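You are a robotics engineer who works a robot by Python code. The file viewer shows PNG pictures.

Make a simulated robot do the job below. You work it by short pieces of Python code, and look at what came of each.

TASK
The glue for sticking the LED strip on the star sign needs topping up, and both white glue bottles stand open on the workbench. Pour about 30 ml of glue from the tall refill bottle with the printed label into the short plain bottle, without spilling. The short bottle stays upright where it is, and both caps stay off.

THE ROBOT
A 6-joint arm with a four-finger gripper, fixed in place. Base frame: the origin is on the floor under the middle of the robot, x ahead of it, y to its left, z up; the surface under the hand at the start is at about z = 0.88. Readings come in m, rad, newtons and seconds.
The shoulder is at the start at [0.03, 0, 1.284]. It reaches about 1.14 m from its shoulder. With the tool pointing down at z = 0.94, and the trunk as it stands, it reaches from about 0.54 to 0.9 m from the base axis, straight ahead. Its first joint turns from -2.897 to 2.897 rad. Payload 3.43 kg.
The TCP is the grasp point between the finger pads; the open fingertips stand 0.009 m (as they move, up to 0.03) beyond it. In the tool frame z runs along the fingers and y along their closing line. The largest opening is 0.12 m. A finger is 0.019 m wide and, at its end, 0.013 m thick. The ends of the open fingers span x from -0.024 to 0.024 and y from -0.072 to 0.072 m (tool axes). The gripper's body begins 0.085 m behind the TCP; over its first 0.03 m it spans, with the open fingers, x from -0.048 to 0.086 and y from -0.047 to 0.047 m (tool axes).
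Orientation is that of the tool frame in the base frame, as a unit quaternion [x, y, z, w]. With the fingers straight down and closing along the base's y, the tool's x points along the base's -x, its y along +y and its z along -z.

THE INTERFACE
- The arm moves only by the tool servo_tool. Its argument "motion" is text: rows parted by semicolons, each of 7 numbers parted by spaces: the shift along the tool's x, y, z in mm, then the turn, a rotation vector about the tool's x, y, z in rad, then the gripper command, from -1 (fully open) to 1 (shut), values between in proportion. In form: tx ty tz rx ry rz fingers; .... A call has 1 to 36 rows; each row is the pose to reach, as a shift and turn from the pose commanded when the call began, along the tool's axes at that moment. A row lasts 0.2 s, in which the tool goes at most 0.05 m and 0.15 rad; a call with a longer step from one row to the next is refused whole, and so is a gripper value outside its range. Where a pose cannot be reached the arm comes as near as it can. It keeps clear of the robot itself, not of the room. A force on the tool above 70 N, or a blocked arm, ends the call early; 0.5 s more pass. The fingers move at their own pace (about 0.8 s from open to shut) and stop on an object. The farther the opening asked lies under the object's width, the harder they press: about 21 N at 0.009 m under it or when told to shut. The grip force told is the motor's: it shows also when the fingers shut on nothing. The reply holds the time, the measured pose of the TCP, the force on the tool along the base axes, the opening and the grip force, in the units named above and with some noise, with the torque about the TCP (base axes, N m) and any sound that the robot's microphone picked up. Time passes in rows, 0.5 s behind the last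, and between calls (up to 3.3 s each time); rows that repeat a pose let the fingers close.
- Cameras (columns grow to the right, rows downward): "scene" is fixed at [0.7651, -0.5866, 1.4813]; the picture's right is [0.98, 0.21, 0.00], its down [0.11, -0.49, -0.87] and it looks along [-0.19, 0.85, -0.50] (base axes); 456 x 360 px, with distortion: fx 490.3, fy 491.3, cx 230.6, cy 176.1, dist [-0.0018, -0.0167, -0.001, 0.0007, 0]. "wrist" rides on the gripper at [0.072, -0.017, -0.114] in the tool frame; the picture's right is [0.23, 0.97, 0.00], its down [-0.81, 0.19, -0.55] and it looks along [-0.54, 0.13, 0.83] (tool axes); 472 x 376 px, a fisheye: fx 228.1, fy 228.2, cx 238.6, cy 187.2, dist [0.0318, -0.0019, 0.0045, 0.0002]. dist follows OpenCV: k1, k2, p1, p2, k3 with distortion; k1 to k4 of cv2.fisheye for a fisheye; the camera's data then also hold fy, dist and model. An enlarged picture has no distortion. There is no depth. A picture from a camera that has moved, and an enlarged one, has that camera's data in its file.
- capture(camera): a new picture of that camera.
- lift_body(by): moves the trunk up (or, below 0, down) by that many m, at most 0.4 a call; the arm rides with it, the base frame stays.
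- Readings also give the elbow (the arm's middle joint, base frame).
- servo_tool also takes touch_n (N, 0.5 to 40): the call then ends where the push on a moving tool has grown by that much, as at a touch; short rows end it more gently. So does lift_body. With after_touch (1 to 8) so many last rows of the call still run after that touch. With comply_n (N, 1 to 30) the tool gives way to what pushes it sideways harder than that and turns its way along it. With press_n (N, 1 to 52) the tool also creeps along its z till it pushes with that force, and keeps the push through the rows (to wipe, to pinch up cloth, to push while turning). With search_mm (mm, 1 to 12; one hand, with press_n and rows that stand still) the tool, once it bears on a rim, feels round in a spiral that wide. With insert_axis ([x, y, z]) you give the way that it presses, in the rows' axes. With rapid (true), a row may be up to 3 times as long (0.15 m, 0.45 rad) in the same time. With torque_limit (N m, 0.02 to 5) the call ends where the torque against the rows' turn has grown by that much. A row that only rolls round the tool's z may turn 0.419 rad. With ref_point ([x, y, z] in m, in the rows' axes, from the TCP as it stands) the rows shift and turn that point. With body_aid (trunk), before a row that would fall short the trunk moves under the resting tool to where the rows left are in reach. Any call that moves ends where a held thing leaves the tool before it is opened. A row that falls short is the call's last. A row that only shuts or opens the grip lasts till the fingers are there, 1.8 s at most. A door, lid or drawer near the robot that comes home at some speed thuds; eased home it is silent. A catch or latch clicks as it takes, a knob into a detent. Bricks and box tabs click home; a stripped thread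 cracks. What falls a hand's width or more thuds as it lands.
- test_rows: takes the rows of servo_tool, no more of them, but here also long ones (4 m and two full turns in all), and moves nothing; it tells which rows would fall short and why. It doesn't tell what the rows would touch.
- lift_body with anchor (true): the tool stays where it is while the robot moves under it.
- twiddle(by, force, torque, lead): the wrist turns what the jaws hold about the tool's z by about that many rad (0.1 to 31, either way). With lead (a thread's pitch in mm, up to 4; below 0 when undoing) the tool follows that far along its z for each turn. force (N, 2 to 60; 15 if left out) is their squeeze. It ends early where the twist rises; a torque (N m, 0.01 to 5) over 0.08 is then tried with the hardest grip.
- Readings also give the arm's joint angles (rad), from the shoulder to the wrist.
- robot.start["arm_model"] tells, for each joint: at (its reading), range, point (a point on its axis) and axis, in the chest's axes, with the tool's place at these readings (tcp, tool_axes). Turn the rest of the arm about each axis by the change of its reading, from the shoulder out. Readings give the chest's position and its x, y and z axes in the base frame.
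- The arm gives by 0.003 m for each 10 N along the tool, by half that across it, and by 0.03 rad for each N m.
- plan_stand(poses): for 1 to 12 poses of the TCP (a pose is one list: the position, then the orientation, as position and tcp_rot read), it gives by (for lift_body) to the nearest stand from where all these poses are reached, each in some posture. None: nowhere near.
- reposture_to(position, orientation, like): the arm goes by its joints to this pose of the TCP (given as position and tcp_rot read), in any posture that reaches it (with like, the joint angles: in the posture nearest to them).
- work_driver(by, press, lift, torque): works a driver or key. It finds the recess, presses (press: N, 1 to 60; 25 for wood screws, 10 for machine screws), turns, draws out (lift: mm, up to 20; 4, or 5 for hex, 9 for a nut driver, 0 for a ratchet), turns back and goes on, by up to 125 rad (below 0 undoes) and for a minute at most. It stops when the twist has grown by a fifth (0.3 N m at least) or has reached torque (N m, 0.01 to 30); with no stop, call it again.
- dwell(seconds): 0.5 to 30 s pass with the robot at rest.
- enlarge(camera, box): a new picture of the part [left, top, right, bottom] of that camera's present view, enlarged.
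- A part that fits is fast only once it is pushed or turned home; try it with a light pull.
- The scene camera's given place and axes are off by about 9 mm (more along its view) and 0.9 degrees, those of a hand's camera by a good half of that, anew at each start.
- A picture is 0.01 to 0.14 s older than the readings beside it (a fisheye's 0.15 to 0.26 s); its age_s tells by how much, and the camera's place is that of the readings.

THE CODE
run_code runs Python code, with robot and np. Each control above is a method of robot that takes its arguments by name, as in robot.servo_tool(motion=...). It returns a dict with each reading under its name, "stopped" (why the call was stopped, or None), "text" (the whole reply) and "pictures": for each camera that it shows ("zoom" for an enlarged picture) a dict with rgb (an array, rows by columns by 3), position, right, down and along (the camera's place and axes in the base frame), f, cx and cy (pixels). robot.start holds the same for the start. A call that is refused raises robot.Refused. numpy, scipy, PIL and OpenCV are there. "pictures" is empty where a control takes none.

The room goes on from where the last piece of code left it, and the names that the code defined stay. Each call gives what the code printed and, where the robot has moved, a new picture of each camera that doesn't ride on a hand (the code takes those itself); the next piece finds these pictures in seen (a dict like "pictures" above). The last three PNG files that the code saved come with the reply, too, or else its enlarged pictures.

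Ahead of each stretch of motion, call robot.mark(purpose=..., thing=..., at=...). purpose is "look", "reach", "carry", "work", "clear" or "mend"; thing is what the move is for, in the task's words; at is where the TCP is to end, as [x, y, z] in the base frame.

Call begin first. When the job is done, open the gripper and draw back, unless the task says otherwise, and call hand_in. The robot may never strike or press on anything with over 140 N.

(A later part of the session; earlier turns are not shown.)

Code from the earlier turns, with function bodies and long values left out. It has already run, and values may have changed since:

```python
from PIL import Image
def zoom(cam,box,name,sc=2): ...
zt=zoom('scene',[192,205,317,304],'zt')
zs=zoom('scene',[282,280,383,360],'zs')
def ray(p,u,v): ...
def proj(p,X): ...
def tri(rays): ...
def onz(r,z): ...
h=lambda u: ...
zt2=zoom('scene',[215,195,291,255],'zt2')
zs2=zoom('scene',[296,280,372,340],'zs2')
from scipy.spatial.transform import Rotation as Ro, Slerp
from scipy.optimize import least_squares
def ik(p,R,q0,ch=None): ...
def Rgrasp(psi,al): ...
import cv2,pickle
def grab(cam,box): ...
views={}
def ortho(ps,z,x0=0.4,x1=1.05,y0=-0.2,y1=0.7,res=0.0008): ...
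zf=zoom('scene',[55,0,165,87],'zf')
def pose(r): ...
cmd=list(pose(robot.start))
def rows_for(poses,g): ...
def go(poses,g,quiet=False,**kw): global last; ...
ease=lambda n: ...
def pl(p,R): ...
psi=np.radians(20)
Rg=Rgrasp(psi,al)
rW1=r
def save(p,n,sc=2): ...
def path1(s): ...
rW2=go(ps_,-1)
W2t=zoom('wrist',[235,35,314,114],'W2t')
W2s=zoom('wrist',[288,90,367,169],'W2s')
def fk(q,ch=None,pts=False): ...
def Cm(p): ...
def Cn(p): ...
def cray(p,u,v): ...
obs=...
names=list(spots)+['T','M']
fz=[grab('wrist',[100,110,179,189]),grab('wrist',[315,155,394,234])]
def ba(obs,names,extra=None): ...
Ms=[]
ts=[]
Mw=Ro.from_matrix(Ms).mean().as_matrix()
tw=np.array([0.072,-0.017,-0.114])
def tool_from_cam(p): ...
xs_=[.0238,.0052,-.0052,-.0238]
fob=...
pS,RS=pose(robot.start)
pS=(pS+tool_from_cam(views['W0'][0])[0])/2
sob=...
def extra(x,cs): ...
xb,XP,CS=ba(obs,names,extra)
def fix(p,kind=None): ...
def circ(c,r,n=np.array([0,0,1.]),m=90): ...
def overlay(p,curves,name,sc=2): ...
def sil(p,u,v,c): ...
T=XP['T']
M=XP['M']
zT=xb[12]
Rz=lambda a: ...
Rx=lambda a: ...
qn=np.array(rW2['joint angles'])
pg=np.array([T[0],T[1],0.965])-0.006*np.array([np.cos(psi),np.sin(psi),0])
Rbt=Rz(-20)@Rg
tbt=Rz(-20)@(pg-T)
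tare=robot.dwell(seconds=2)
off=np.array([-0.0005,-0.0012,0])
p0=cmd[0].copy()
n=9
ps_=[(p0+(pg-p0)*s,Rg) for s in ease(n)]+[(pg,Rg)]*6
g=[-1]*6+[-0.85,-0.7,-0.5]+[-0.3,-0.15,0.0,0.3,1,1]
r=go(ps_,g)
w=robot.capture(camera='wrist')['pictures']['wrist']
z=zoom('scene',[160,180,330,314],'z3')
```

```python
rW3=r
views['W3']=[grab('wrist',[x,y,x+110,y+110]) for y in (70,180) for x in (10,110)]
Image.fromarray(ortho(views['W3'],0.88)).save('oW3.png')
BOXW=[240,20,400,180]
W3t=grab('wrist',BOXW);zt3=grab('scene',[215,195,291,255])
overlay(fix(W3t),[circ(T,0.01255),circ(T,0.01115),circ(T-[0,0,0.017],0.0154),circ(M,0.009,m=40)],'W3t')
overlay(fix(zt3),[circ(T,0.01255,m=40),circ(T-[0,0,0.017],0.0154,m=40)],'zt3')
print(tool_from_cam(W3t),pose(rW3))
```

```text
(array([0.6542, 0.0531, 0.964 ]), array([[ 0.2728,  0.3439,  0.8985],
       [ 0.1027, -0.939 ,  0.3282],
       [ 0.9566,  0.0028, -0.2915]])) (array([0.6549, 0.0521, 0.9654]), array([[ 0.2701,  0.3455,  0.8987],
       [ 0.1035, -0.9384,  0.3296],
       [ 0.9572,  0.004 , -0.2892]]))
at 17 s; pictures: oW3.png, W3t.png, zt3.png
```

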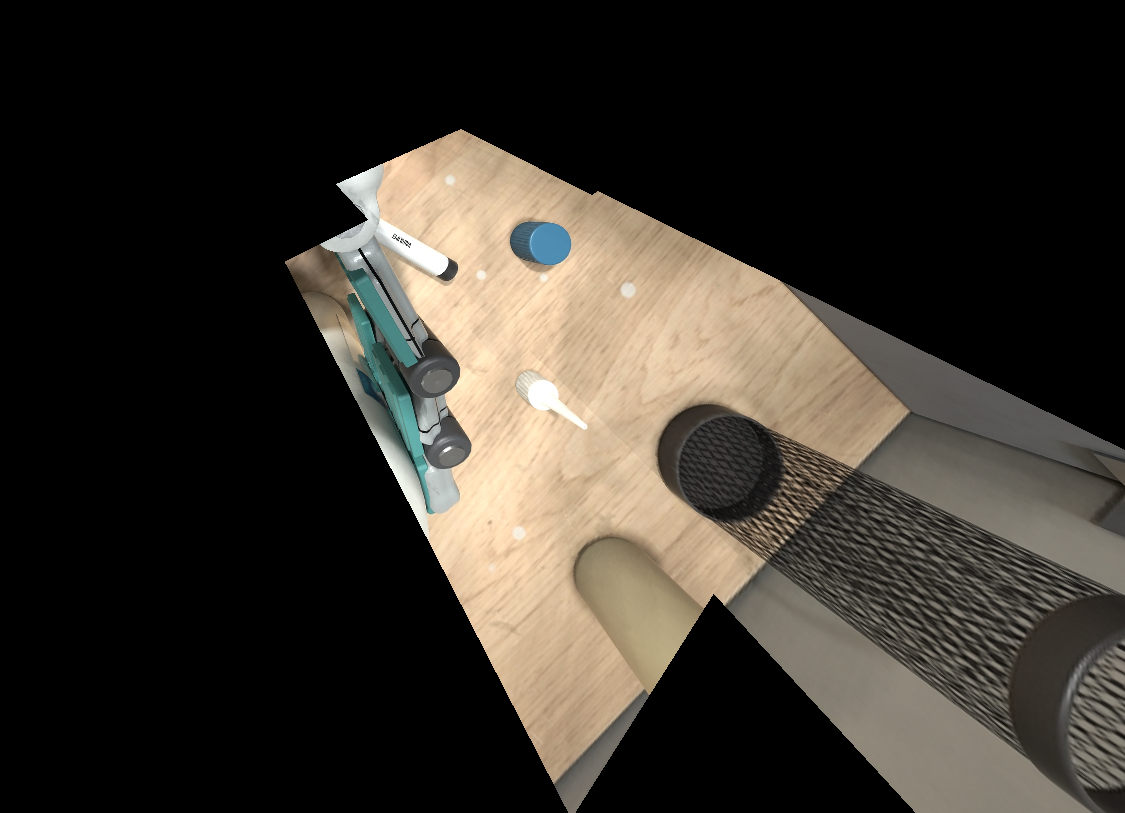

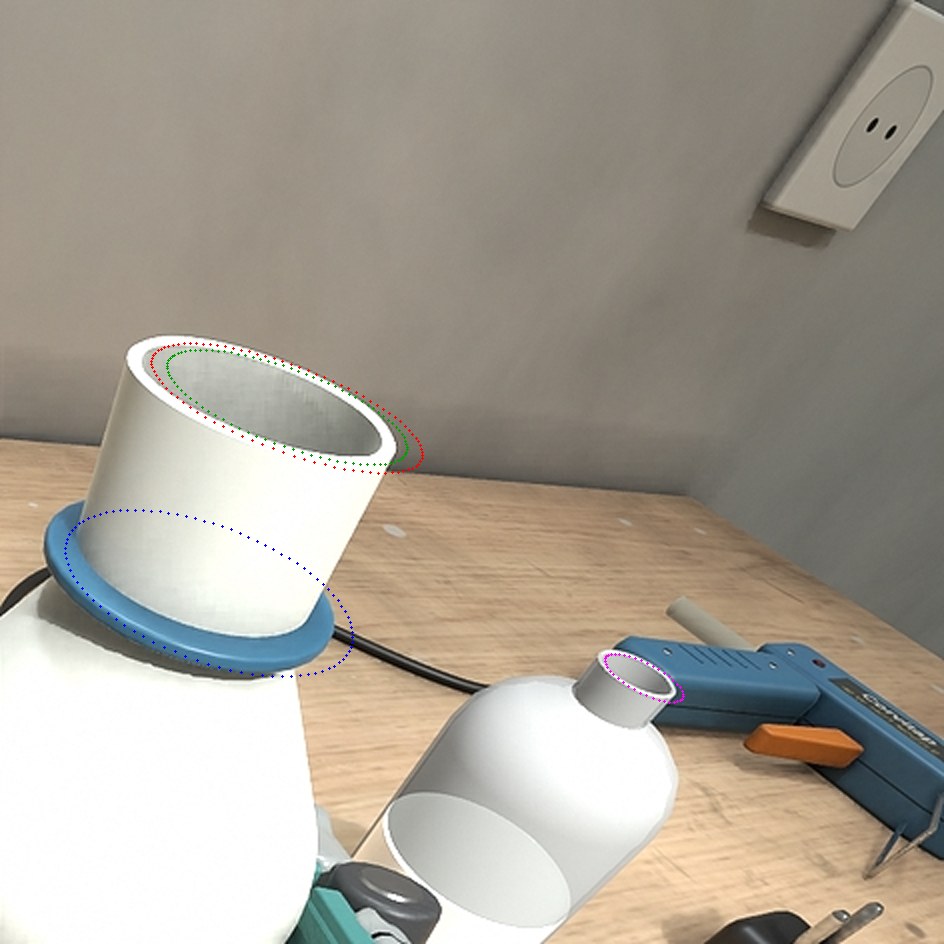

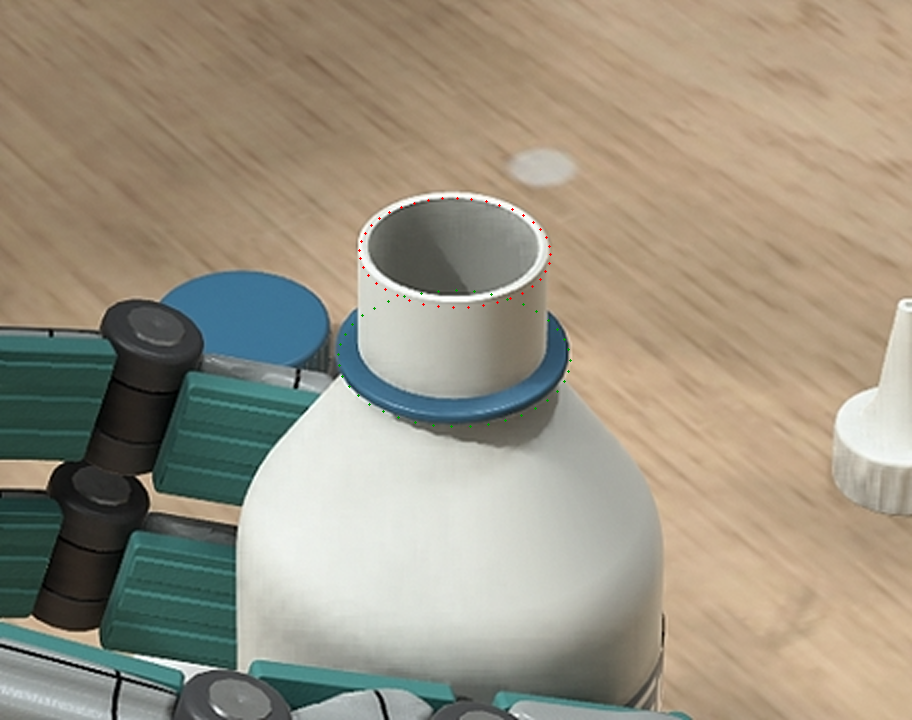

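```python
def fitcirc(p,pts,r,c0,n0,fitn=False):
    def f(x):
        c=x[:3];n=n0 if not fitn else Ro.from_rotvec(x[3:]).apply(n0);res=[]
        for (u,v),rr in zip(pts,r if hasattr(r,'__len__') else [r]*len(pts)):
            uv=proj(p,circ(c,rr,n,m=720));d=np.linalg.norm(uv-[u,v],axis=1);i=d.argmin()
            t=uv[(i+1)%720]-uv[i-1];t/=np.linalg.norm(t);e=np.array([u,v])-uv[i];res.append(t[0]*e[1]-t[1]*e[0])
        return np.r_[res,x[3:]/0.02]
    s=least_squares(f,np.r_[c0,np.zeros(3 if fitn else 0)],x_scale=1e-3,diff_step=None);return s.x,np.round(s.fun,1)
pw=fix(W3t)
pts=[(126,356),(170,335.5),(240,346),(320,376),(396,447),(350,467),(260,445),(180,407)]
c,res=fitcirc(pw,[(h(u),h(v)) for u,v in pts],0.01255,T,np.array([0,0,1.]));print(c,res)
pt_,Rt_=tool_from_cam(W3t);c_tool=Rt_.T@(c-pt_);print('mouth in tool (wrist)',c_tool)
T3=onz(ray(fix(zt3),h(453),h(247)),T[2]);print(T3)
pm=(pose(rW3)[0]+pt_)/2;Rm=Ro.from_matrix([Rt_,pose(rW3)[1]]).mean().as_matrix()
print('mouth in tool (scene)',Rm.T@(T3-pm));n_tool=Rm.T@np.array([0,0,1.])
Rbt=Rz(-20)@Rm; tbt=-Rbt@c_tool
p_grasp,R_grasp=cmd[0].copy(),cmd[1].copy()
PS2,BE=10,8
pA=np.array([0.775,0.068,1.015]);RA=Rz(PS2+BE)@Rbt
n=12;e=ease(n);u=np.arange(1,n+1)/n
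sl=Slerp([0,1],Ro.from_matrix([R_grasp,RA]))
sm=lambda x:(lambda y:y*y*(3-2*y))(np.clip(x,0,1))
ps_=[(p_grasp+(pA-p_grasp)*np.array([sm((a-0.17)/0.83)]*2+[sm(a/0.6)]),sl(b).as_matrix()) for a,b in zip(u,e)]
robot.mark(purpose='carry',thing='tall refill bottle',at=[float(x) for x in pA])
r=go(ps_,1)
wt=robot.dwell(seconds=2.5);print(wt['text'])
W4=grab('wrist',BOXW)
def bottle_curves(p,R):
    c=p+R@c_tool;n=R@n_tool
    return [circ(c,0.01255,n,m=60),circ(c-0.017*n,0.0154,n,m=60),circ(c-0.155*n,0.029,n,m=60),circ(M,0.009,m=40)]
overlay(fix(W4),bottle_curves(*tool_from_cam(W4)),'W4')
S4=grab('scene',[230,180,420,330]);overlay(fix(S4),bottle_curves(*pose(wt)),'S4')
```

```text
[0.66   0.0555 1.0372] [-0.1 -0.1  0.6  0.8 -0.8  1.6  0.2 -0.8]
mouth in tool (wrist) [ 0.0718 -0.0001 -0.0153]
[0.6602 0.0543 1.0372]
mouth in tool (scene) [ 0.071   0.0006 -0.0154]
clock: 19.7
position: [0.7749, 0.0683, 1.0171]
tcp_rot: [0.793, 0.129, 0.588, -0.093]
ft_force: [-0.6, 0.6, -1.6]
moment: [0.0, 0.03, 0.01]
width: 0.0568
gripper_force: 20.5
joint angles: [0.009, 0.494, 0.0, 2.519, 0.819, 0.433, 2.271]
elbow: [0.2268, -0.0015, 1.4024]
joints allow a turn about the tool's z of: [0.698, -5.236]
trunk travel left (down, up): [-0.021, 0.519]
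chest position: [0.0036, -0.0002, 1.0323]
chest axes: [[1.0, 0.0, -0.0032], [0.0, 1.0, -0.0007], [0.0032, 0.0007, 1.0]]
err mm [-0.1  0.3  2.1] rad [-0.001   0.0005  0.0024]
clock: 22.2
position: [0.7752, 0.0682, 1.0152]
tcp_rot: [0.793, 0.129, 0.588, -0.093]
ft_force: [-0.3, 0.0, -2.5]
mean force: [-0.06, 0.12, -2.14]
moment: [-0.01, 0.01, -0.02]
width: 0.0568
gripper_force: 20.8
joint angles: [0.009, 0.496, 0.0, 2.519, 0.817, 0.433, 2.271]
elbow: [0.2285, 0.0029, 1.3987]
trunk travel left (down, up): [-0.021, 0.519]
chest position: [0.0036, -0.0002, 1.0323]
chest axes: [[1.0, 0.0, -0.0032], [0.0, 1.0, -0.0007], [0.0032, 0.0007, 1.0]]
at 22 s; pictures: scene, W4.png, S4.png
```

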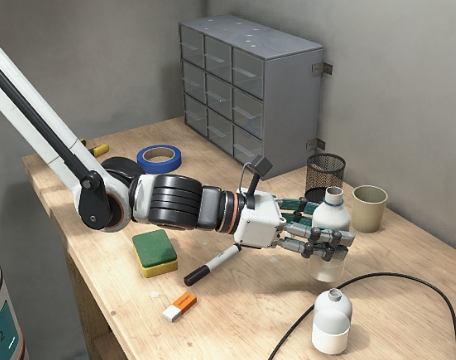

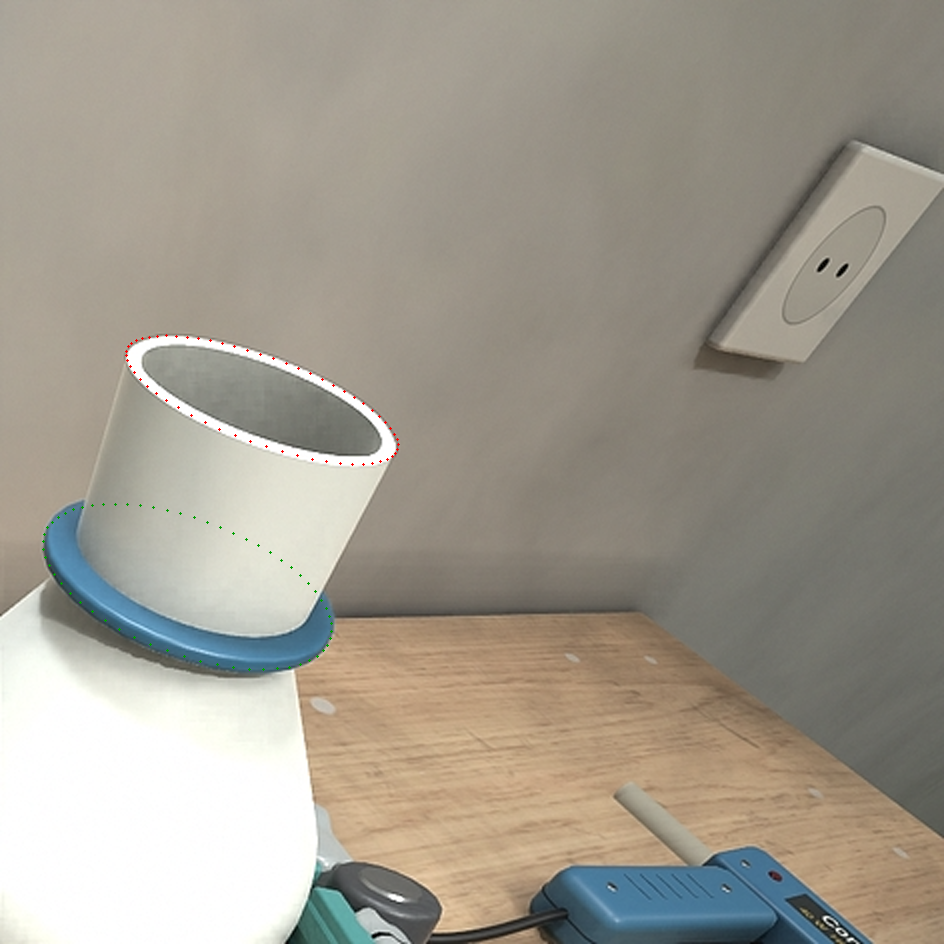

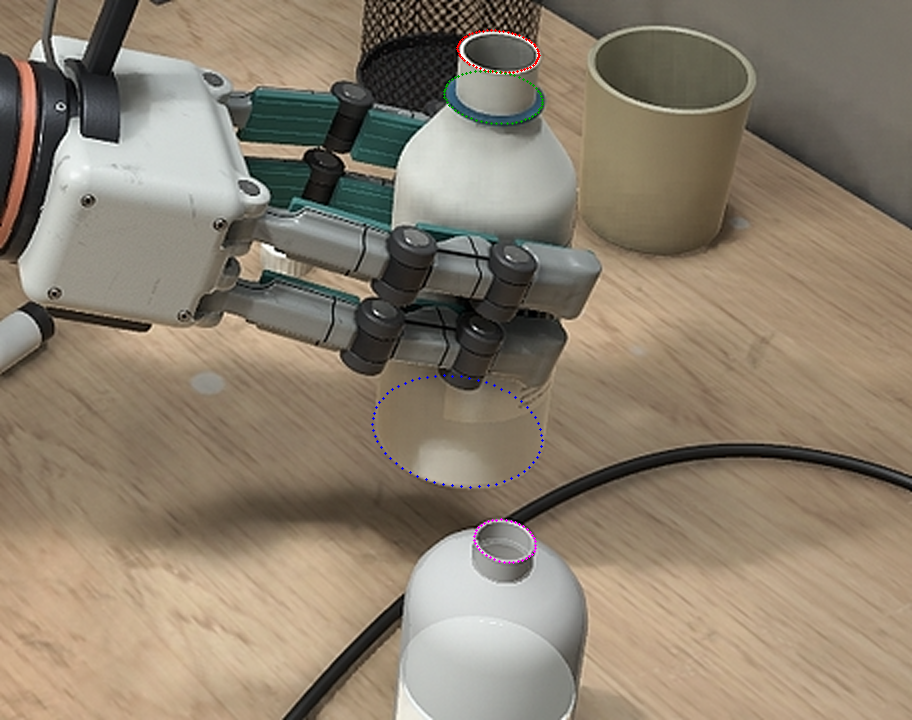

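```python
prof_z=np.array([-158,-50,-45,-40.8,-38.4,-35.5,-29,-21.7,-19.5,0.]);prof_r=np.array([29.1,29.1,28.4,27.0,25.8,24.1,19.4,14.2,12.55,12.55])
gz,gy,gx=np.meshgrid(np.arange(-156,0,0.5)+.25,np.arange(-29,29,0.5)+.25,np.arange(-29,29,1.)+.5,indexing='ij')
ins=np.hypot(gx,gy)<np.interp(gz,prof_z,prof_r)-1.4
vz,vy=gz[ins],gy[ins];print('capacity',ins.sum()*0.25e-3)
def Vret(th,head=0):
    t=np.radians(th);return ((vz*np.cos(t)+(vy+11.15)*np.sin(t))<head).sum()*0.25e-3
for th in range(50,100,4): print(th,[round(Vret(th,hd)) for hd in (0,2,4,6,8)])
# clearance between the bottles, lip (outer rim bottom) at (back, gap) from the mouth centre
sp_z=np.array([0,-9,-11,-14,-18,-22,-30,-100.]);sp_r=np.array([9,9,15,20,24,26.3,27.6,27.6])
sz=np.linspace(0,-100,400);SP=np.stack([np.interp(-sz,-sp_z,sp_r),sz],1)
tz=np.linspace(-158,0,640);tr=np.interp(tz,prof_z,prof_r);tr[(tz>-18.2)&(tz<-15.3)]=15.4
def clear(th,back,gap):
    t=np.radians(th);yy=-(tr-12.55)
    Y=yy*np.cos(t)-tz*np.sin(t)+back;Z=yy*np.sin(t)+tz*np.cos(t)+gap
    return np.min(np.hypot(Y[:,None]-SP[:,0],Z[:,None]-SP[:,1]))
for th in (40,50,60,65,70,75,80,90): print(th,[round(clear(th,2,g),1) for g in (6,8,10,15,20,30)])
```

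```text
capacity 308.247
50 [302, 304, 305, 306, 307]
54 [298, 301, 304, 306, 307]
58 [293, 297, 301, 304, 306]
62 [286, 291, 296, 300, 303]
66 [276, 283, 288, 293, 298]
70 [262, 270, 278, 284, 290]
74 [241, 251, 261, 270, 278]
78 [206, 220, 233, 245, 257]
82 [162, 177, 192, 206, 220]
86 [116, 131, 146, 161, 176]
90 [74, 87, 102, 116, 131]
94 [35, 46, 59, 72, 86]
98 [12, 18, 26, 36, 48]
40 [np.float64(0.1), np.float64(0.1), np.float64(0.1), np.float64(0.1), np.float64(0.1), np.float64(0.0)]
50 [np.float64(0.0), np.float64(0.0), np.float64(0.0), np.float64(0.1), np.float64(0.4), np.float64(6.3)]
60 [np.float64(0.7), np.float64(1.7), np.float64(2.7), np.float64(5.2), np.float64(8.0), np.float64(14.7)]
65 [np.float64(2.5), np.float64(4.3), np.float64(5.8), np.float64(8.2), np.float64(11.7), np.float64(18.8)]
70 [np.float64(3.2), np.float64(5.1), np.float64(6.8), np.float64(9.6), np.float64(13.7), np.float64(22.5)]
75 [np.float64(4.0), np.float64(5.9), np.float64(7.8), np.float64(10.9), np.float64(15.0), np.float64(24.3)]
80 [np.float64(4.7), np.float64(6.7), np.float64(8.6), np.float64(12.2), np.float64(16.4), np.float64(25.7)]
90 [np.float64(6.0), np.float64(8.0), np.float64(10.0), np.float64(14.7), np.float64(19.1), np.float64(28.4)]
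at 22 s; pictures: none, as the robot has not moved
```

```python
def fray(p,u,v):
    K=np.array([[p['f'],0,p['cx']],[0,p['fy'],p['cy']],[0,0,1]])
    x,y=cv2.fisheye.undistortPoints(np.array([[[u,v]]],float),K,np.array(p['dist']))[0,0]
    d=p['along']+x*p['right']+y*p['down'];return p['position'],d/np.linalg.norm(d)
for nm,a,b in (('R prox',(400,397),(713,411)),('R dist',(512,408),(663,336)),('R base',(222,344),(794,629)),('L prox',(363,229),(323,329)),('L base',(204,219),(291,609))):
    X,e=tri([ray(fix(z),h(a[0]),h(a[1])),fray(fix(w),h(b[0]),h(b[1]))]);print(nm,Rm.T@(X-pm),np.round(e,4))
def tplane(u,v,x):
    o,d=ray(fix(z),h(u),h(v));o=Rm.T@(o-pm);d=Rm.T@d;return o+d*(x-o[0])/d[0]
print([tplane(*a,0.027) for a in ((376,397),(424,400),(490,408),(533,411))],[tplane(*a,0.024) for a in ((606,402),(604,420),(570,420),(528,394))])
zz=zoom('scene',[265,205,365,284],'zz')
```

```text
R prox [ 0.0223  0.0403 -0.0369] [0.0008 0.0008]
R dist [ 0.0229  0.0395 -0.0031] [0.0002 0.0002]
R base [ 0.024   0.0302 -0.0896] [0.0006 0.0006]
L prox [ 0.0238 -0.0421 -0.0375] [0.0009 0.0009]
L base [ 0.0243 -0.0318 -0.09  ] [0.0007 0.0007]
[array([ 0.027 ,  0.0492, -0.0474]), array([ 0.027 ,  0.0474, -0.0328]), array([ 0.027 ,  0.0467, -0.0126]), array([0.027 , 0.0452, 0.0009])] [array([0.024 , 0.0317, 0.0276]), array([0.024 , 0.0406, 0.025 ]), array([0.024 , 0.043 , 0.0138]), array([0.024 , 0.0333, 0.0026])]
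zz (360, 456, 3) {'position': array([ 0.7651, -0.5866,  1.4813]), 'right': array([0.9769, 0.2136, 0.    ]), 'down': array([ 0.1067, -0.4879, -0.8664]), 'along': array([-0.1851,  0.8464, -0.4994]), 'f': 2233.4, 'cx': -156.6, 'cy': -131.4, 'age_s': 0.069}
at 22 s; pictures: zz.png
```

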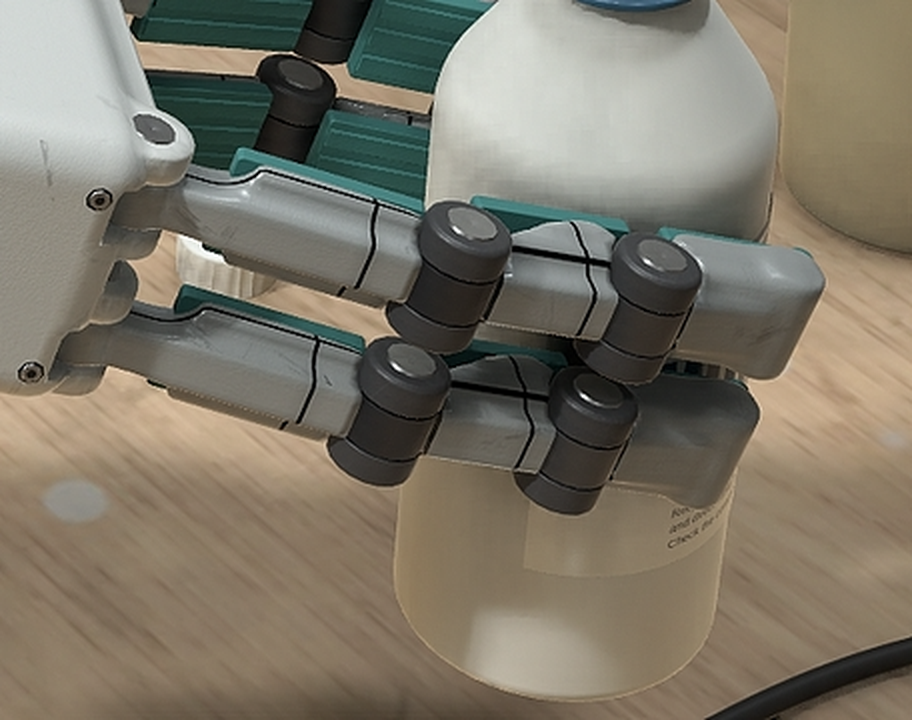

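```python
Rbt=Rz(-20)@Rm; tbt=-Rbt@c_tool
FP=np.array([[x,y,z_] for x in (.025,0,-.025) for y in (.029,.036,.042,.049) for z_ in np.arange(-.09,.006,.004)]+[[x,y,z_] for x in (.025,0) for y in (.029,.036,.043) for z_ in np.arange(.006,.03,.004)]
   +[[x,y,z_] for x in (-.048,.03,.06,.095) for y in (-.047,0,.047) for z_ in (-.085,-.12,-.15)])
BP=np.array([Rbt.T@(np.array([r_*np.cos(a),r_*np.sin(a),z_])/1000-tbt) for z_,r_ in zip(tz[::-4],tr[::-4]) for a in np.radians(np.arange(0,360,10))])
def clr(p,R):
    out=[]
    for P in (FP,BP):
        W=(p+P@R.T-M)*1000;rr=np.hypot(W[:,0],W[:,1])
        d=np.hypot(rr[:,None]-SP[:,0],W[:,2,None]-SP[:,1]).min(1)
        d[(W[:,2]<0)&(rr<np.interp(-W[:,2],-sp_z,sp_r))]*=-1
        out.append(round(float(d.min()),1))
    return out+[round(float((p+np.r_[FP,BP]@R.T)[:,2].min()-zT)*1000)]
corr=np.zeros(3)
def pour_pose(th,gap,back,side=0):
    B=Rz(PS2)@Rx(th)@Rz(BE);lip=M+Rz(PS2)@np.array([side,back,gap])/1000+corr
    c=lip-Rz(PS2)@Rx(th)@np.array([0,-0.01255,0])
    return c+B@tbt,B@Rbt
for th in (60,65,70,75,78,82,86,90): print(th,[clr(*pour_pose(th,g,3)) for g in (6,8,12,16)])
pE,RE=pour_pose(70,15,4)
n=20;e=ease(n);th_=70*e
ps_=[(pA+(pE-pA)*s,pour_pose(t,0,0)[1]) for s,t in zip(e,th_)]
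for (p,R),t in list(zip(ps_,th_))[1::2]: print(round(t),p,clr(p,R))
print(robot.test_rows(motion=rows_for(ps_+[pour_pose(t,8,3) for t in (75,80,85,90,95,100)],1))['text'])
```

```text
60 [[-4.1, 1.7, 15], [-4.1, 2.6, 17], [-4.1, 4.6, 21], [-4.1, 6.6, 25]]
65 [[0.4, 2.9, 24], [0.4, 4.7, 26], [0.4, 7.7, 30], [0.4, 9.8, 34]]
70 [[4.7, 3.6, 28], [4.7, 5.5, 30], [4.7, 8.8, 34], [4.7, 11.2, 38]]
75 [[8.9, 4.3, 32], [8.9, 6.2, 34], [8.9, 10.0, 38], [8.9, 12.5, 42]]
78 [[11.2, 4.6, 36], [11.2, 6.6, 38], [11.2, 10.5, 42], [11.2, 13.3, 46]]
82 [[14.3, 5.1, 40], [14.3, 7.1, 42], [14.3, 11.1, 46], [14.3, 14.4, 50]]
86 [[17.1, 5.6, 45], [17.1, 7.6, 47], [17.1, 11.6, 51], [17.6, 15.4, 55]]
90 [[19.9, 6.0, 50], [19.9, 8.0, 52], [20.1, 12.0, 56], [20.7, 16.0, 60]]
2 [0.7751 0.0673 1.0142] [39.5, 49.1, 50]
7 [0.7752 0.0655 1.0118] [36.1, 51.9, 46]
14 [0.7755 0.0625 1.0081] [32.7, 53.7, 40]
24 [0.7758 0.0588 1.0034] [32.0, 52.3, 36]
35 [0.7762 0.0547 0.9982] [25.4, 46.5, 34]
46 [0.7765 0.0505 0.9931] [15.6, 36.9, 35]
56 [0.7768 0.0468 0.9884] [6.6, 27.3, 39]
63 [0.7771 0.0439 0.9847] [4.6, 19.9, 42]
68 [0.7772 0.042  0.9823] [5.3, 13.6, 38]
70 [0.7773 0.0413 0.9815] [5.7, 11.3, 37]
every row is in reach
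at 22 s; pictures: scene
```

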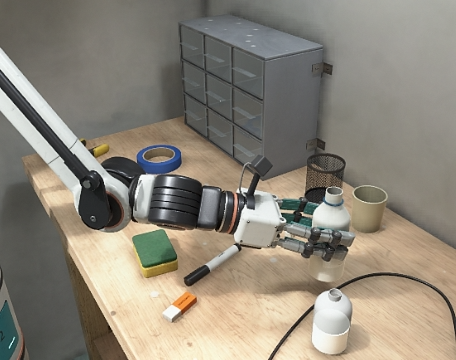

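```python
pE,RE=pour_pose(72,14,5)
n=26;u=np.arange(1,n+1)/n;th_=72*sm(u/0.9);s_=sm((u-0.25)/0.75)
ps_=[(pA+(pE-pA)*s,pour_pose(t,0,0)[1]) for s,t in zip(s_,th_)]
cl=np.array([clr(p,R) for p,R in ps_]);print(cl.min(0),cl[-1])
BOXS=[296,262,372,322];BOXL=[282,280,383,360];BOXW2=[270,20,380,130]
def look(tag):
    global Wp,Sp,Lp
    Wp=grab('wrist',BOXW2);Sp=grab('scene',BOXS);Lp=grab('scene',BOXL)
    save(Wp,'W'+tag);save(Sp,'S'+tag)
if cl.min(0)[0]>7:
    robot.mark(purpose='work',thing='pour glue from the tall refill bottle into the short bottle',at=[float(x) for x in pE])
    r=go(ps_,1);look('5')
    overlay(fix(Wp),bottle_curves(*tool_from_cam(Wp)),'W5');overlay(fix(Sp),bottle_curves(*pose(r)),'S5')
```

```text
[ 8.3 12.  38. ] [ 8.3 12.  38. ]
clock: 27.5
position: [0.7773, 0.0433, 0.9833]
tcp_rot: [0.649, -0.245, 0.469, -0.547]
ft_force: [0.1, -0.1, -1.7]
moment: [-0.05, -0.02, 0.03]
width: 0.0568
gripper_force: 21.0
joint angles: [0.138, 0.771, 0.0, 2.754, 1.641, 0.641, 2.737]
elbow: [0.3187, -0.0405, 1.3309]
joints allow a turn about the tool's z of: [0.175, -5.76]
trunk travel left (down, up): [-0.021, 0.519]
chest position: [0.004, -0.0006, 1.0323]
chest axes: [[1.0, 0.0, -0.0036], [0.0, 1.0, -0.0003], [0.0036, 0.0003, 1.0]]
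err mm [0.2507 0.5478 0.27  ] rad [-0.0028 -0.0008  0.0027]
at 28 s; pictures: scene, W5.png, S5.png
```

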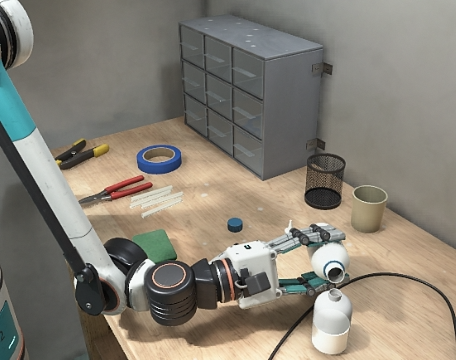

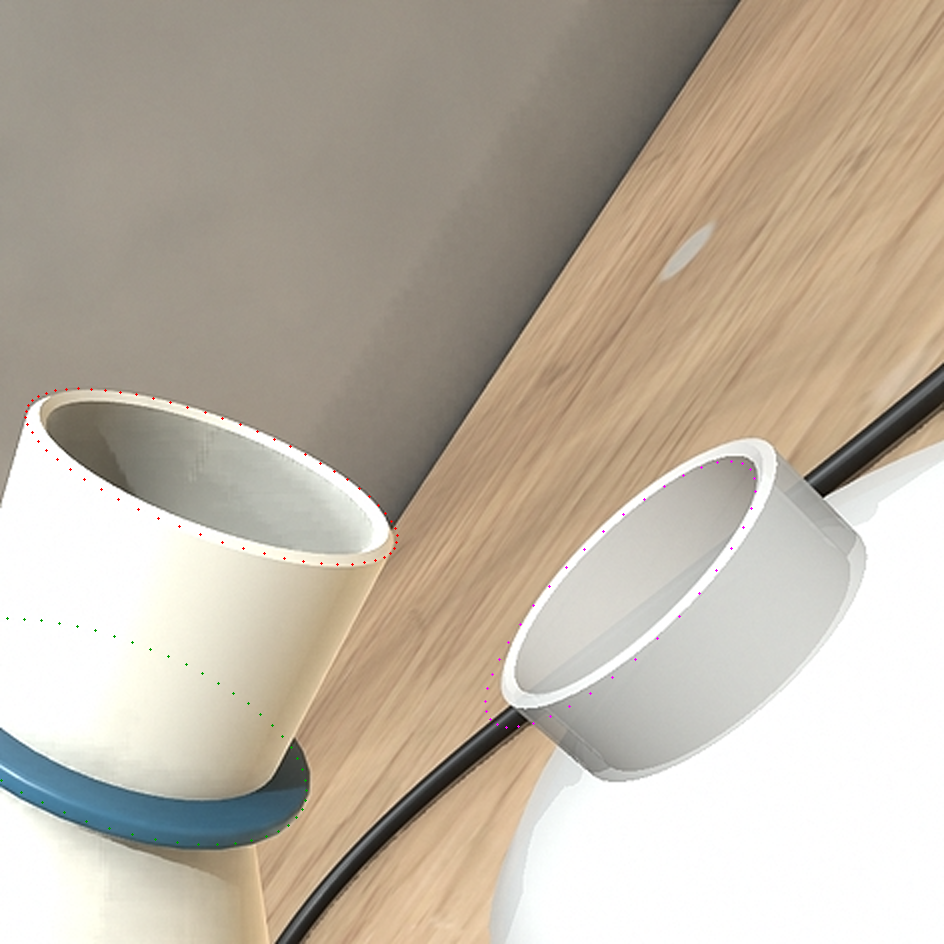

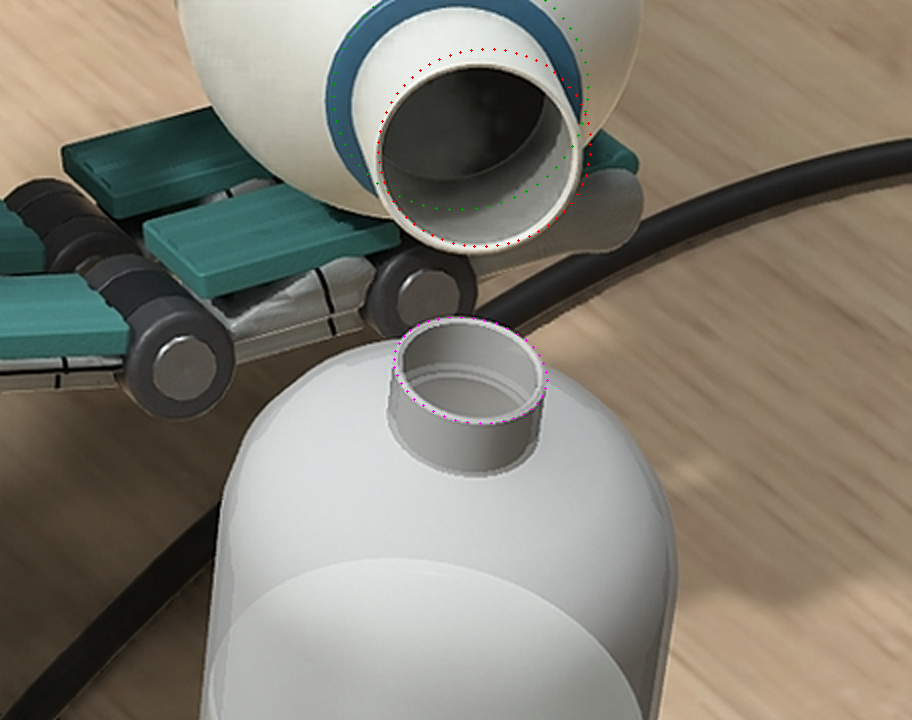

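```python
from scipy.ndimage import map_coordinates,gaussian_filter,gaussian_filter1d
def gray(p,s=0.6): return gaussian_filter(p['rgb'].astype(float).mean(2),s)
def samp(G,uv): return map_coordinates(G,[uv[...,1],uv[...,0]],order=1,mode='nearest')
def rimshift(p,c,n,ri,ro,rad):
    G=gray(p);w_=ro-ri
    mid=proj(p,circ(c,(ri+ro)/2,n));inn=proj(p,circ(c,ri-0.7*w_,n));out=proj(p,circ(c,ro+0.7*w_,n))
    best=np.zeros(2)
    for R_,st in ((rad,1.0),(1.5,0.25)):
        a=np.arange(-R_,R_+.01,st);D=np.stack(np.meshgrid(a,a),-1).reshape(-1,1,2)+best
        m=samp(G,mid+D);sc=(np.clip(m-samp(G,inn+D),-50,50)+np.clip(m-samp(G,out+D),-50,50)).mean(1)
        best=D[sc.argmax(),0]
    return best,sc.max()
def rel(show=None):
    pT,RT=tool_from_cam(Wp);c=pT+RT@c_tool;n=RT@n_tool;A=[];b=[];q=[]
    for p,rad,nm in ((fix(Wp),35,'W'),(fix(Sp),14,'S')):
        dT,s1=rimshift(p,c,n,0.01115,0.01255,rad);dM,s2=rimshift(p,M,np.array([0,0,1.]),0.0081,0.0090,rad);q+=[round(s1),round(s2)]
        if nm=='S': q+=[dM]
        else: q+=[dT]
        def sh(X,d):
            o,dd=ray(p,*(proj(p,X)+d));return o+dd*np.linalg.norm(X-o)-X
        e=sh(c,dT)-sh(M,dM);v=(c+M)/2-p['position'];v/=np.linalg.norm(v);Pm=np.eye(3)-np.outer(v,v)
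        A.append(Pm);b.append(Pm@e)
        if show: overlay(p,[circ(c+sh(c,dT),0.01255,n,m=30),circ(M+sh(M,dM),0.009,m=30)],nm+show)
    d,res,_,_=np.linalg.lstsq(np.vstack(A),np.concatenate(b),rcond=None)
    dn=np.array([0,0,-1.])+n*n[2];dn/=np.linalg.norm(dn)
    lip=Rz(-PS2)@(c+d+0.01255*dn-M)*1000
    return lip,np.degrees(np.arccos(n[2])),np.sqrt(res)*1000,q
def level(p):
    p=fix(p);G=gray(p);zs_=np.arange(-0.075,-0.025,0.0001);out=[]
    az=np.arctan2(*(p['position']-M)[[1,0]])
    for a in np.radians(np.arange(-45,46,3)):
        X=M+np.array([0.0267*np.cos(az+a),0.0267*np.sin(az+a),0])+np.outer(zs_,[0,0,1])
        g=gaussian_filter1d(samp(G,proj(p,X)),3,order=1);out.append(zs_[g.argmin()])
    out=np.array(out)*1000;m=np.median(out);k=abs(out-m)<0.6
    return out[k].mean(),k.mean()
print(rel('5'));lv0=level(zs)[0];print(level(zs),level(Lp),level(zs2))
```

```text
(array([-0.0939,  6.0873, 13.6411]), np.float64(71.90157549937892), array([0.4734]), [84, 98, array([-3.75,  0.  ]), 84, 86, array([-1.75, -0.25])])
(np.float64(-56.00645161290269), np.float64(1.0)) (np.float64(-56.01290322580591), np.float64(1.0)) (np.float64(-55.94516129032203), np.float64(1.0))
at 28 s; pictures: W5.png, S5.png
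```

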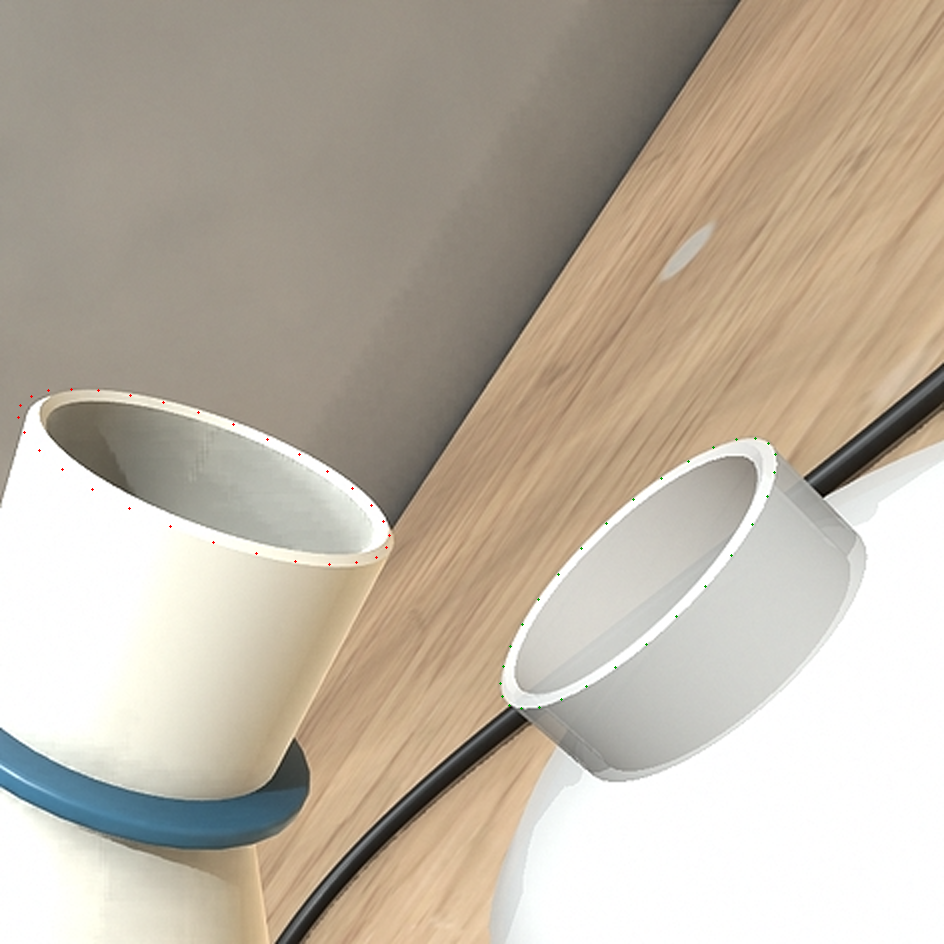

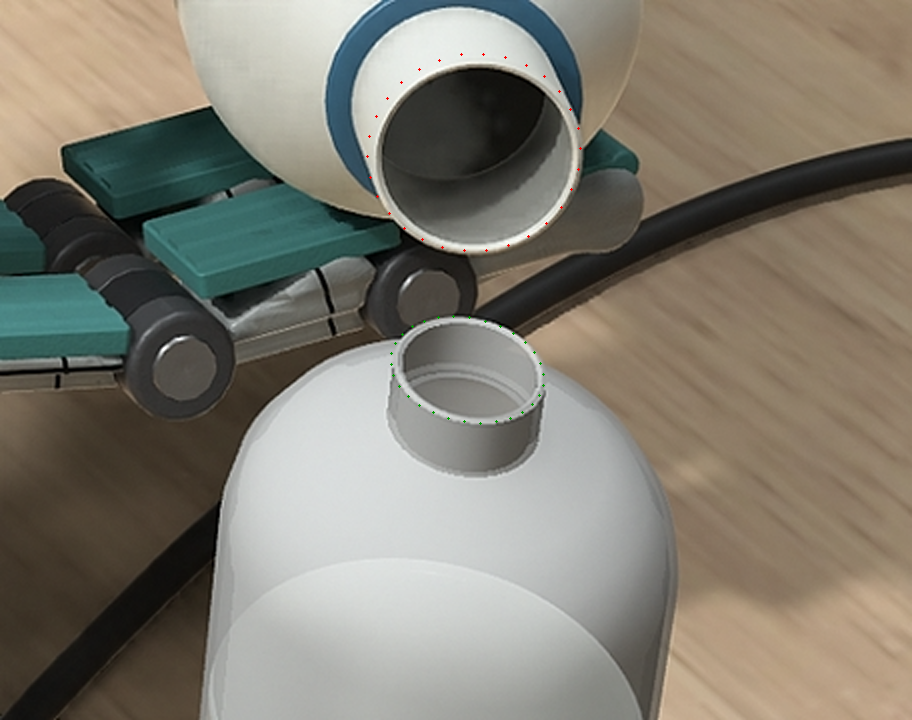

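```python
def rimshift(p,c,n,ri,ro,rad):
    G=gray(p)
    if ro>0.01:
        if abs(p['position'][1]+0.58)>0.05: return np.zeros(2),0
        a_,b_,c_=0.0116,0.0104,None
    else: a_,b_,c_=0.00855,0.0075,0.0096
    mid=proj(p,circ(c,a_,n));inn=proj(p,circ(c,b_,n));best=np.zeros(2)
    for R_,st in ((rad,1.0),(1.5,0.25)):
        a=np.arange(-R_,R_+.01,st);D=np.stack(np.meshgrid(a,a),-1).reshape(-1,1,2)+best
        m=samp(G,mid+D);sc=(m-samp(G,inn+D)).mean(1) if c_ is None else (np.clip(m-samp(G,inn+D),-50,50)+np.clip(m-samp(G,proj(p,circ(c,c_,n))+D),-50,50)).mean(1)
        best=D[sc.argmax(),0]
    return best,sc.max()
lip=rel()[0];print(lip)
corr=Rz(PS2)@(np.array([0,5,14])-lip)/1000
st=np.array([72,lip[2],lip[1],lip[0]])
def tilt(th,gap=None,back=None,side=0,n=3,hold=0,**kw):
    global st
    tg=np.array([th,st[1] if gap is None else gap,st[2] if back is None else back,side])
    ss=ease(n) if n>3 else np.arange(1,n+1)/n
    ps_=[pour_pose(*(st+(tg-st)*s)) for s in ss];ps_+=[ps_[-1]]*hold
    r=go(ps_,1,quiet=True,**kw);st=tg;return r
ML=np.pi*26.7**2/1000
def status(r,tag='p'):
    look(tag);l,th,res,q=rel();lv,k=level(Lp)
    print('t',r['clock'],'cmd',st,'tilt %.1f'%th,'lip',l.round(1),'ml %.1f'%((lv-lv0)*ML),round(k,2),q[-1]);return (lv-lv0)*ML
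robot.mark(purpose='work',thing='pour glue from the tall refill bottle into the short bottle',at=[float(x) for x in pour_pose(82,7.5,2)[0]])
r=tilt(77,7.5,2,n=7,hold=2);status(r)
```

```text
[-0.0548  5.921  13.4022]
t 29.4 cmd [77.   7.5  2.   0. ] tilt 76.7 lip [0.8 2.  6.8] ml 0.0 1.0 [-1.75 -0.25]
at 29 s; pictures: scene, Wp.png, Sp.png
```

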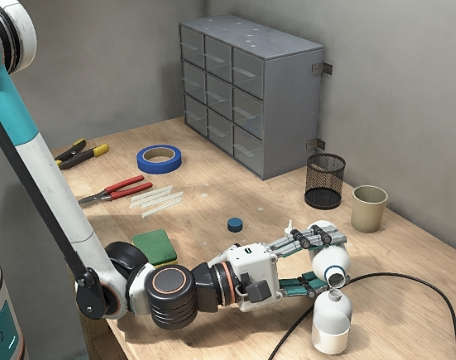

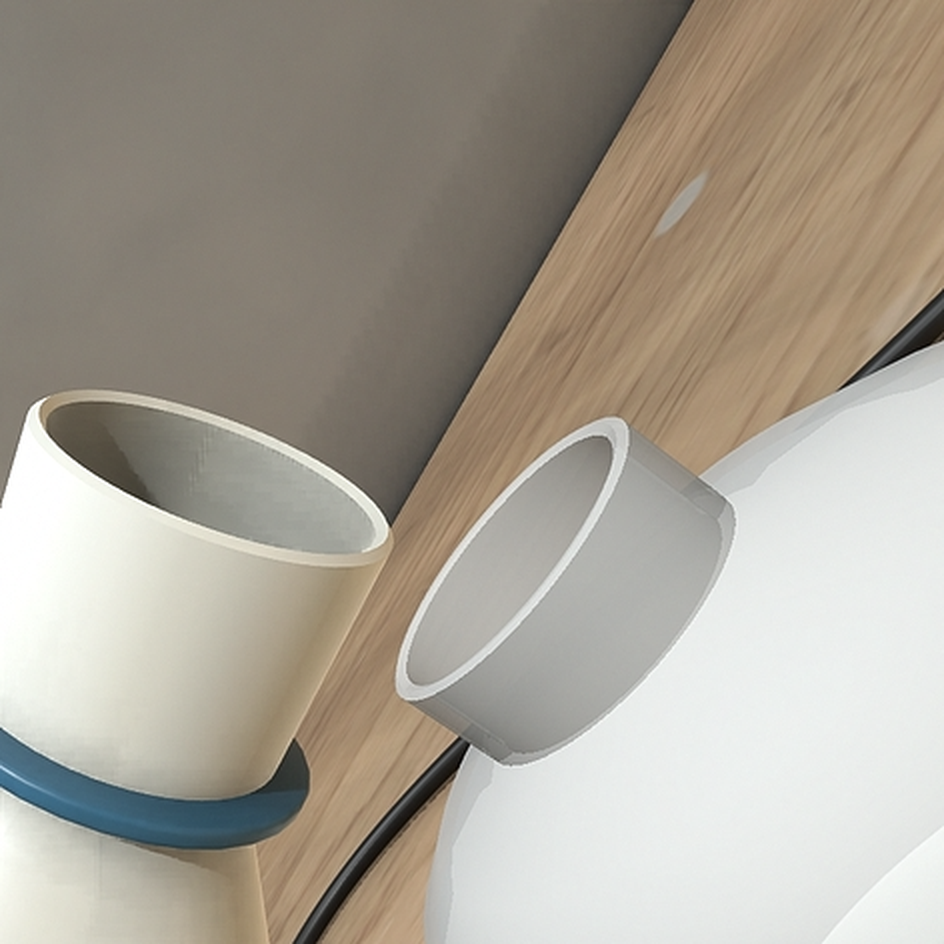

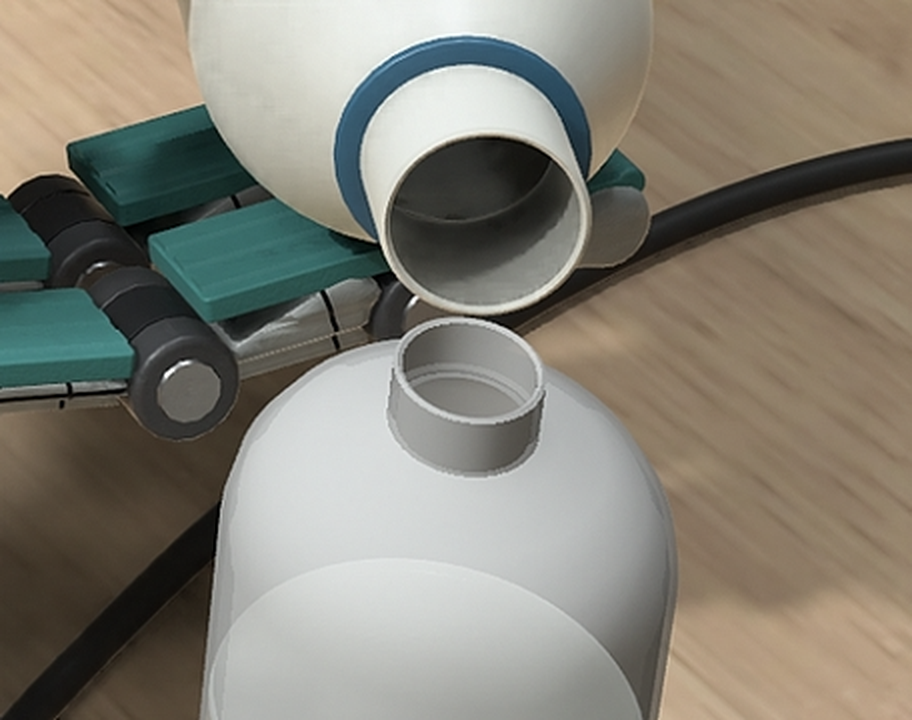

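```python
def neckb():
    G=gray(Sp);return np.array([G[100:108,228:244].mean(),G[114:122,230:246].mean(),G[126:134,232:248].mean()])/G[250:270,200:260].mean()
nb=neckb();print(nb);corr=corr+Rz(PS2)@np.array([-0.0006,0,0]);fr=[]
for th in (78,79,80,81,82):
    r=tilt(th,n=3,hold=1);ml=status(r);b=neckb();print(b);fr.append(Sp['rgb'][10:250,150:320])
    if ml>0.5 or np.abs(b-nb).max()>0.12: break
    nb=b
save(np.hstack(fr),'fr')
```

```text
[0.2437 0.1695 0.2894]
t 30.4 cmd [78.   7.5  2.   0. ] tilt 78.1 lip [-0.1  2.2  6.5] ml 0.0 1.0 [-1.75 -0.25]
[0.3091 0.4399 0.3059]
at 31 s; pictures: scene, Wp.png, Sp.png, fr.png
```

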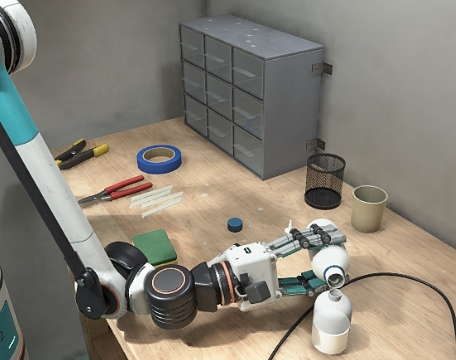

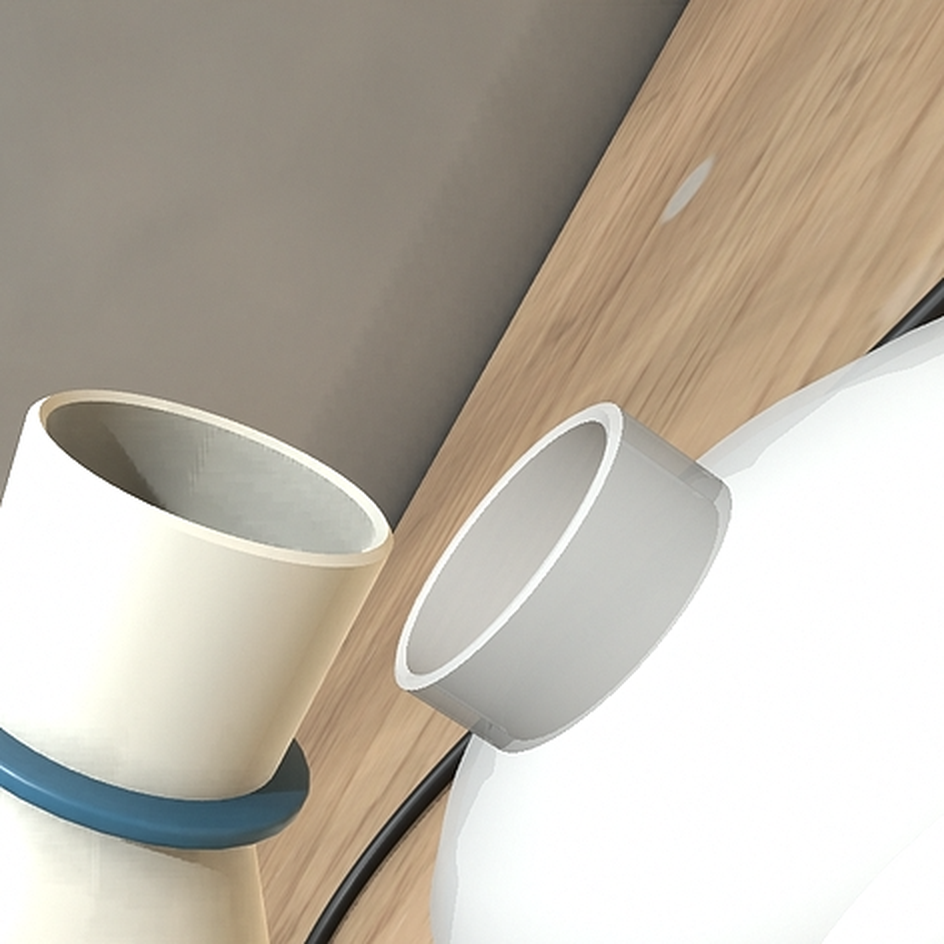

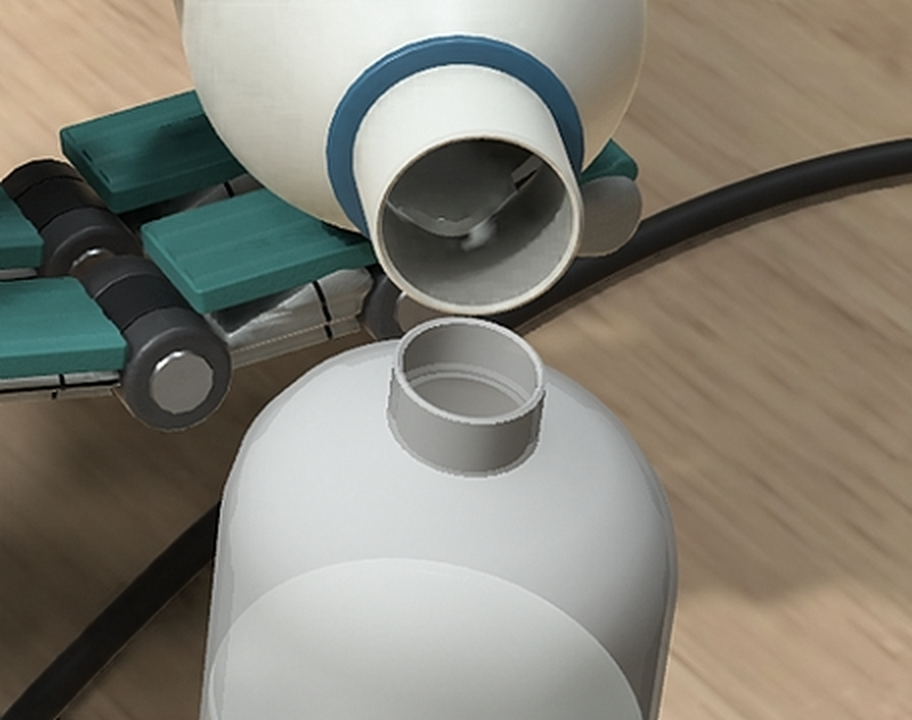

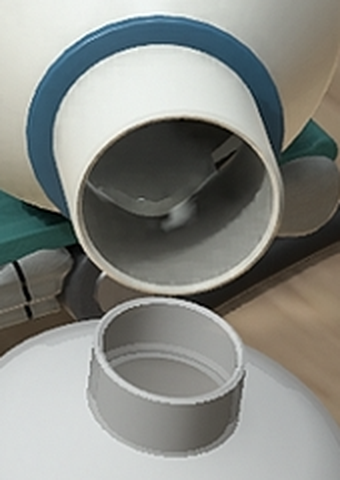

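```python
r=tilt(81,n=8,hold=2);ml=status(r);save(Lp,'Lp')
```

```text
t 36.5 cmd [81.   7.5  2.   0. ] tilt 81.0 lip [0.2 1.6 7. ] ml 0.1 1.0 [-1.75  0.  ]
at 37 s; pictures: scene, Wp.png, Sp.png, Lp.png
```

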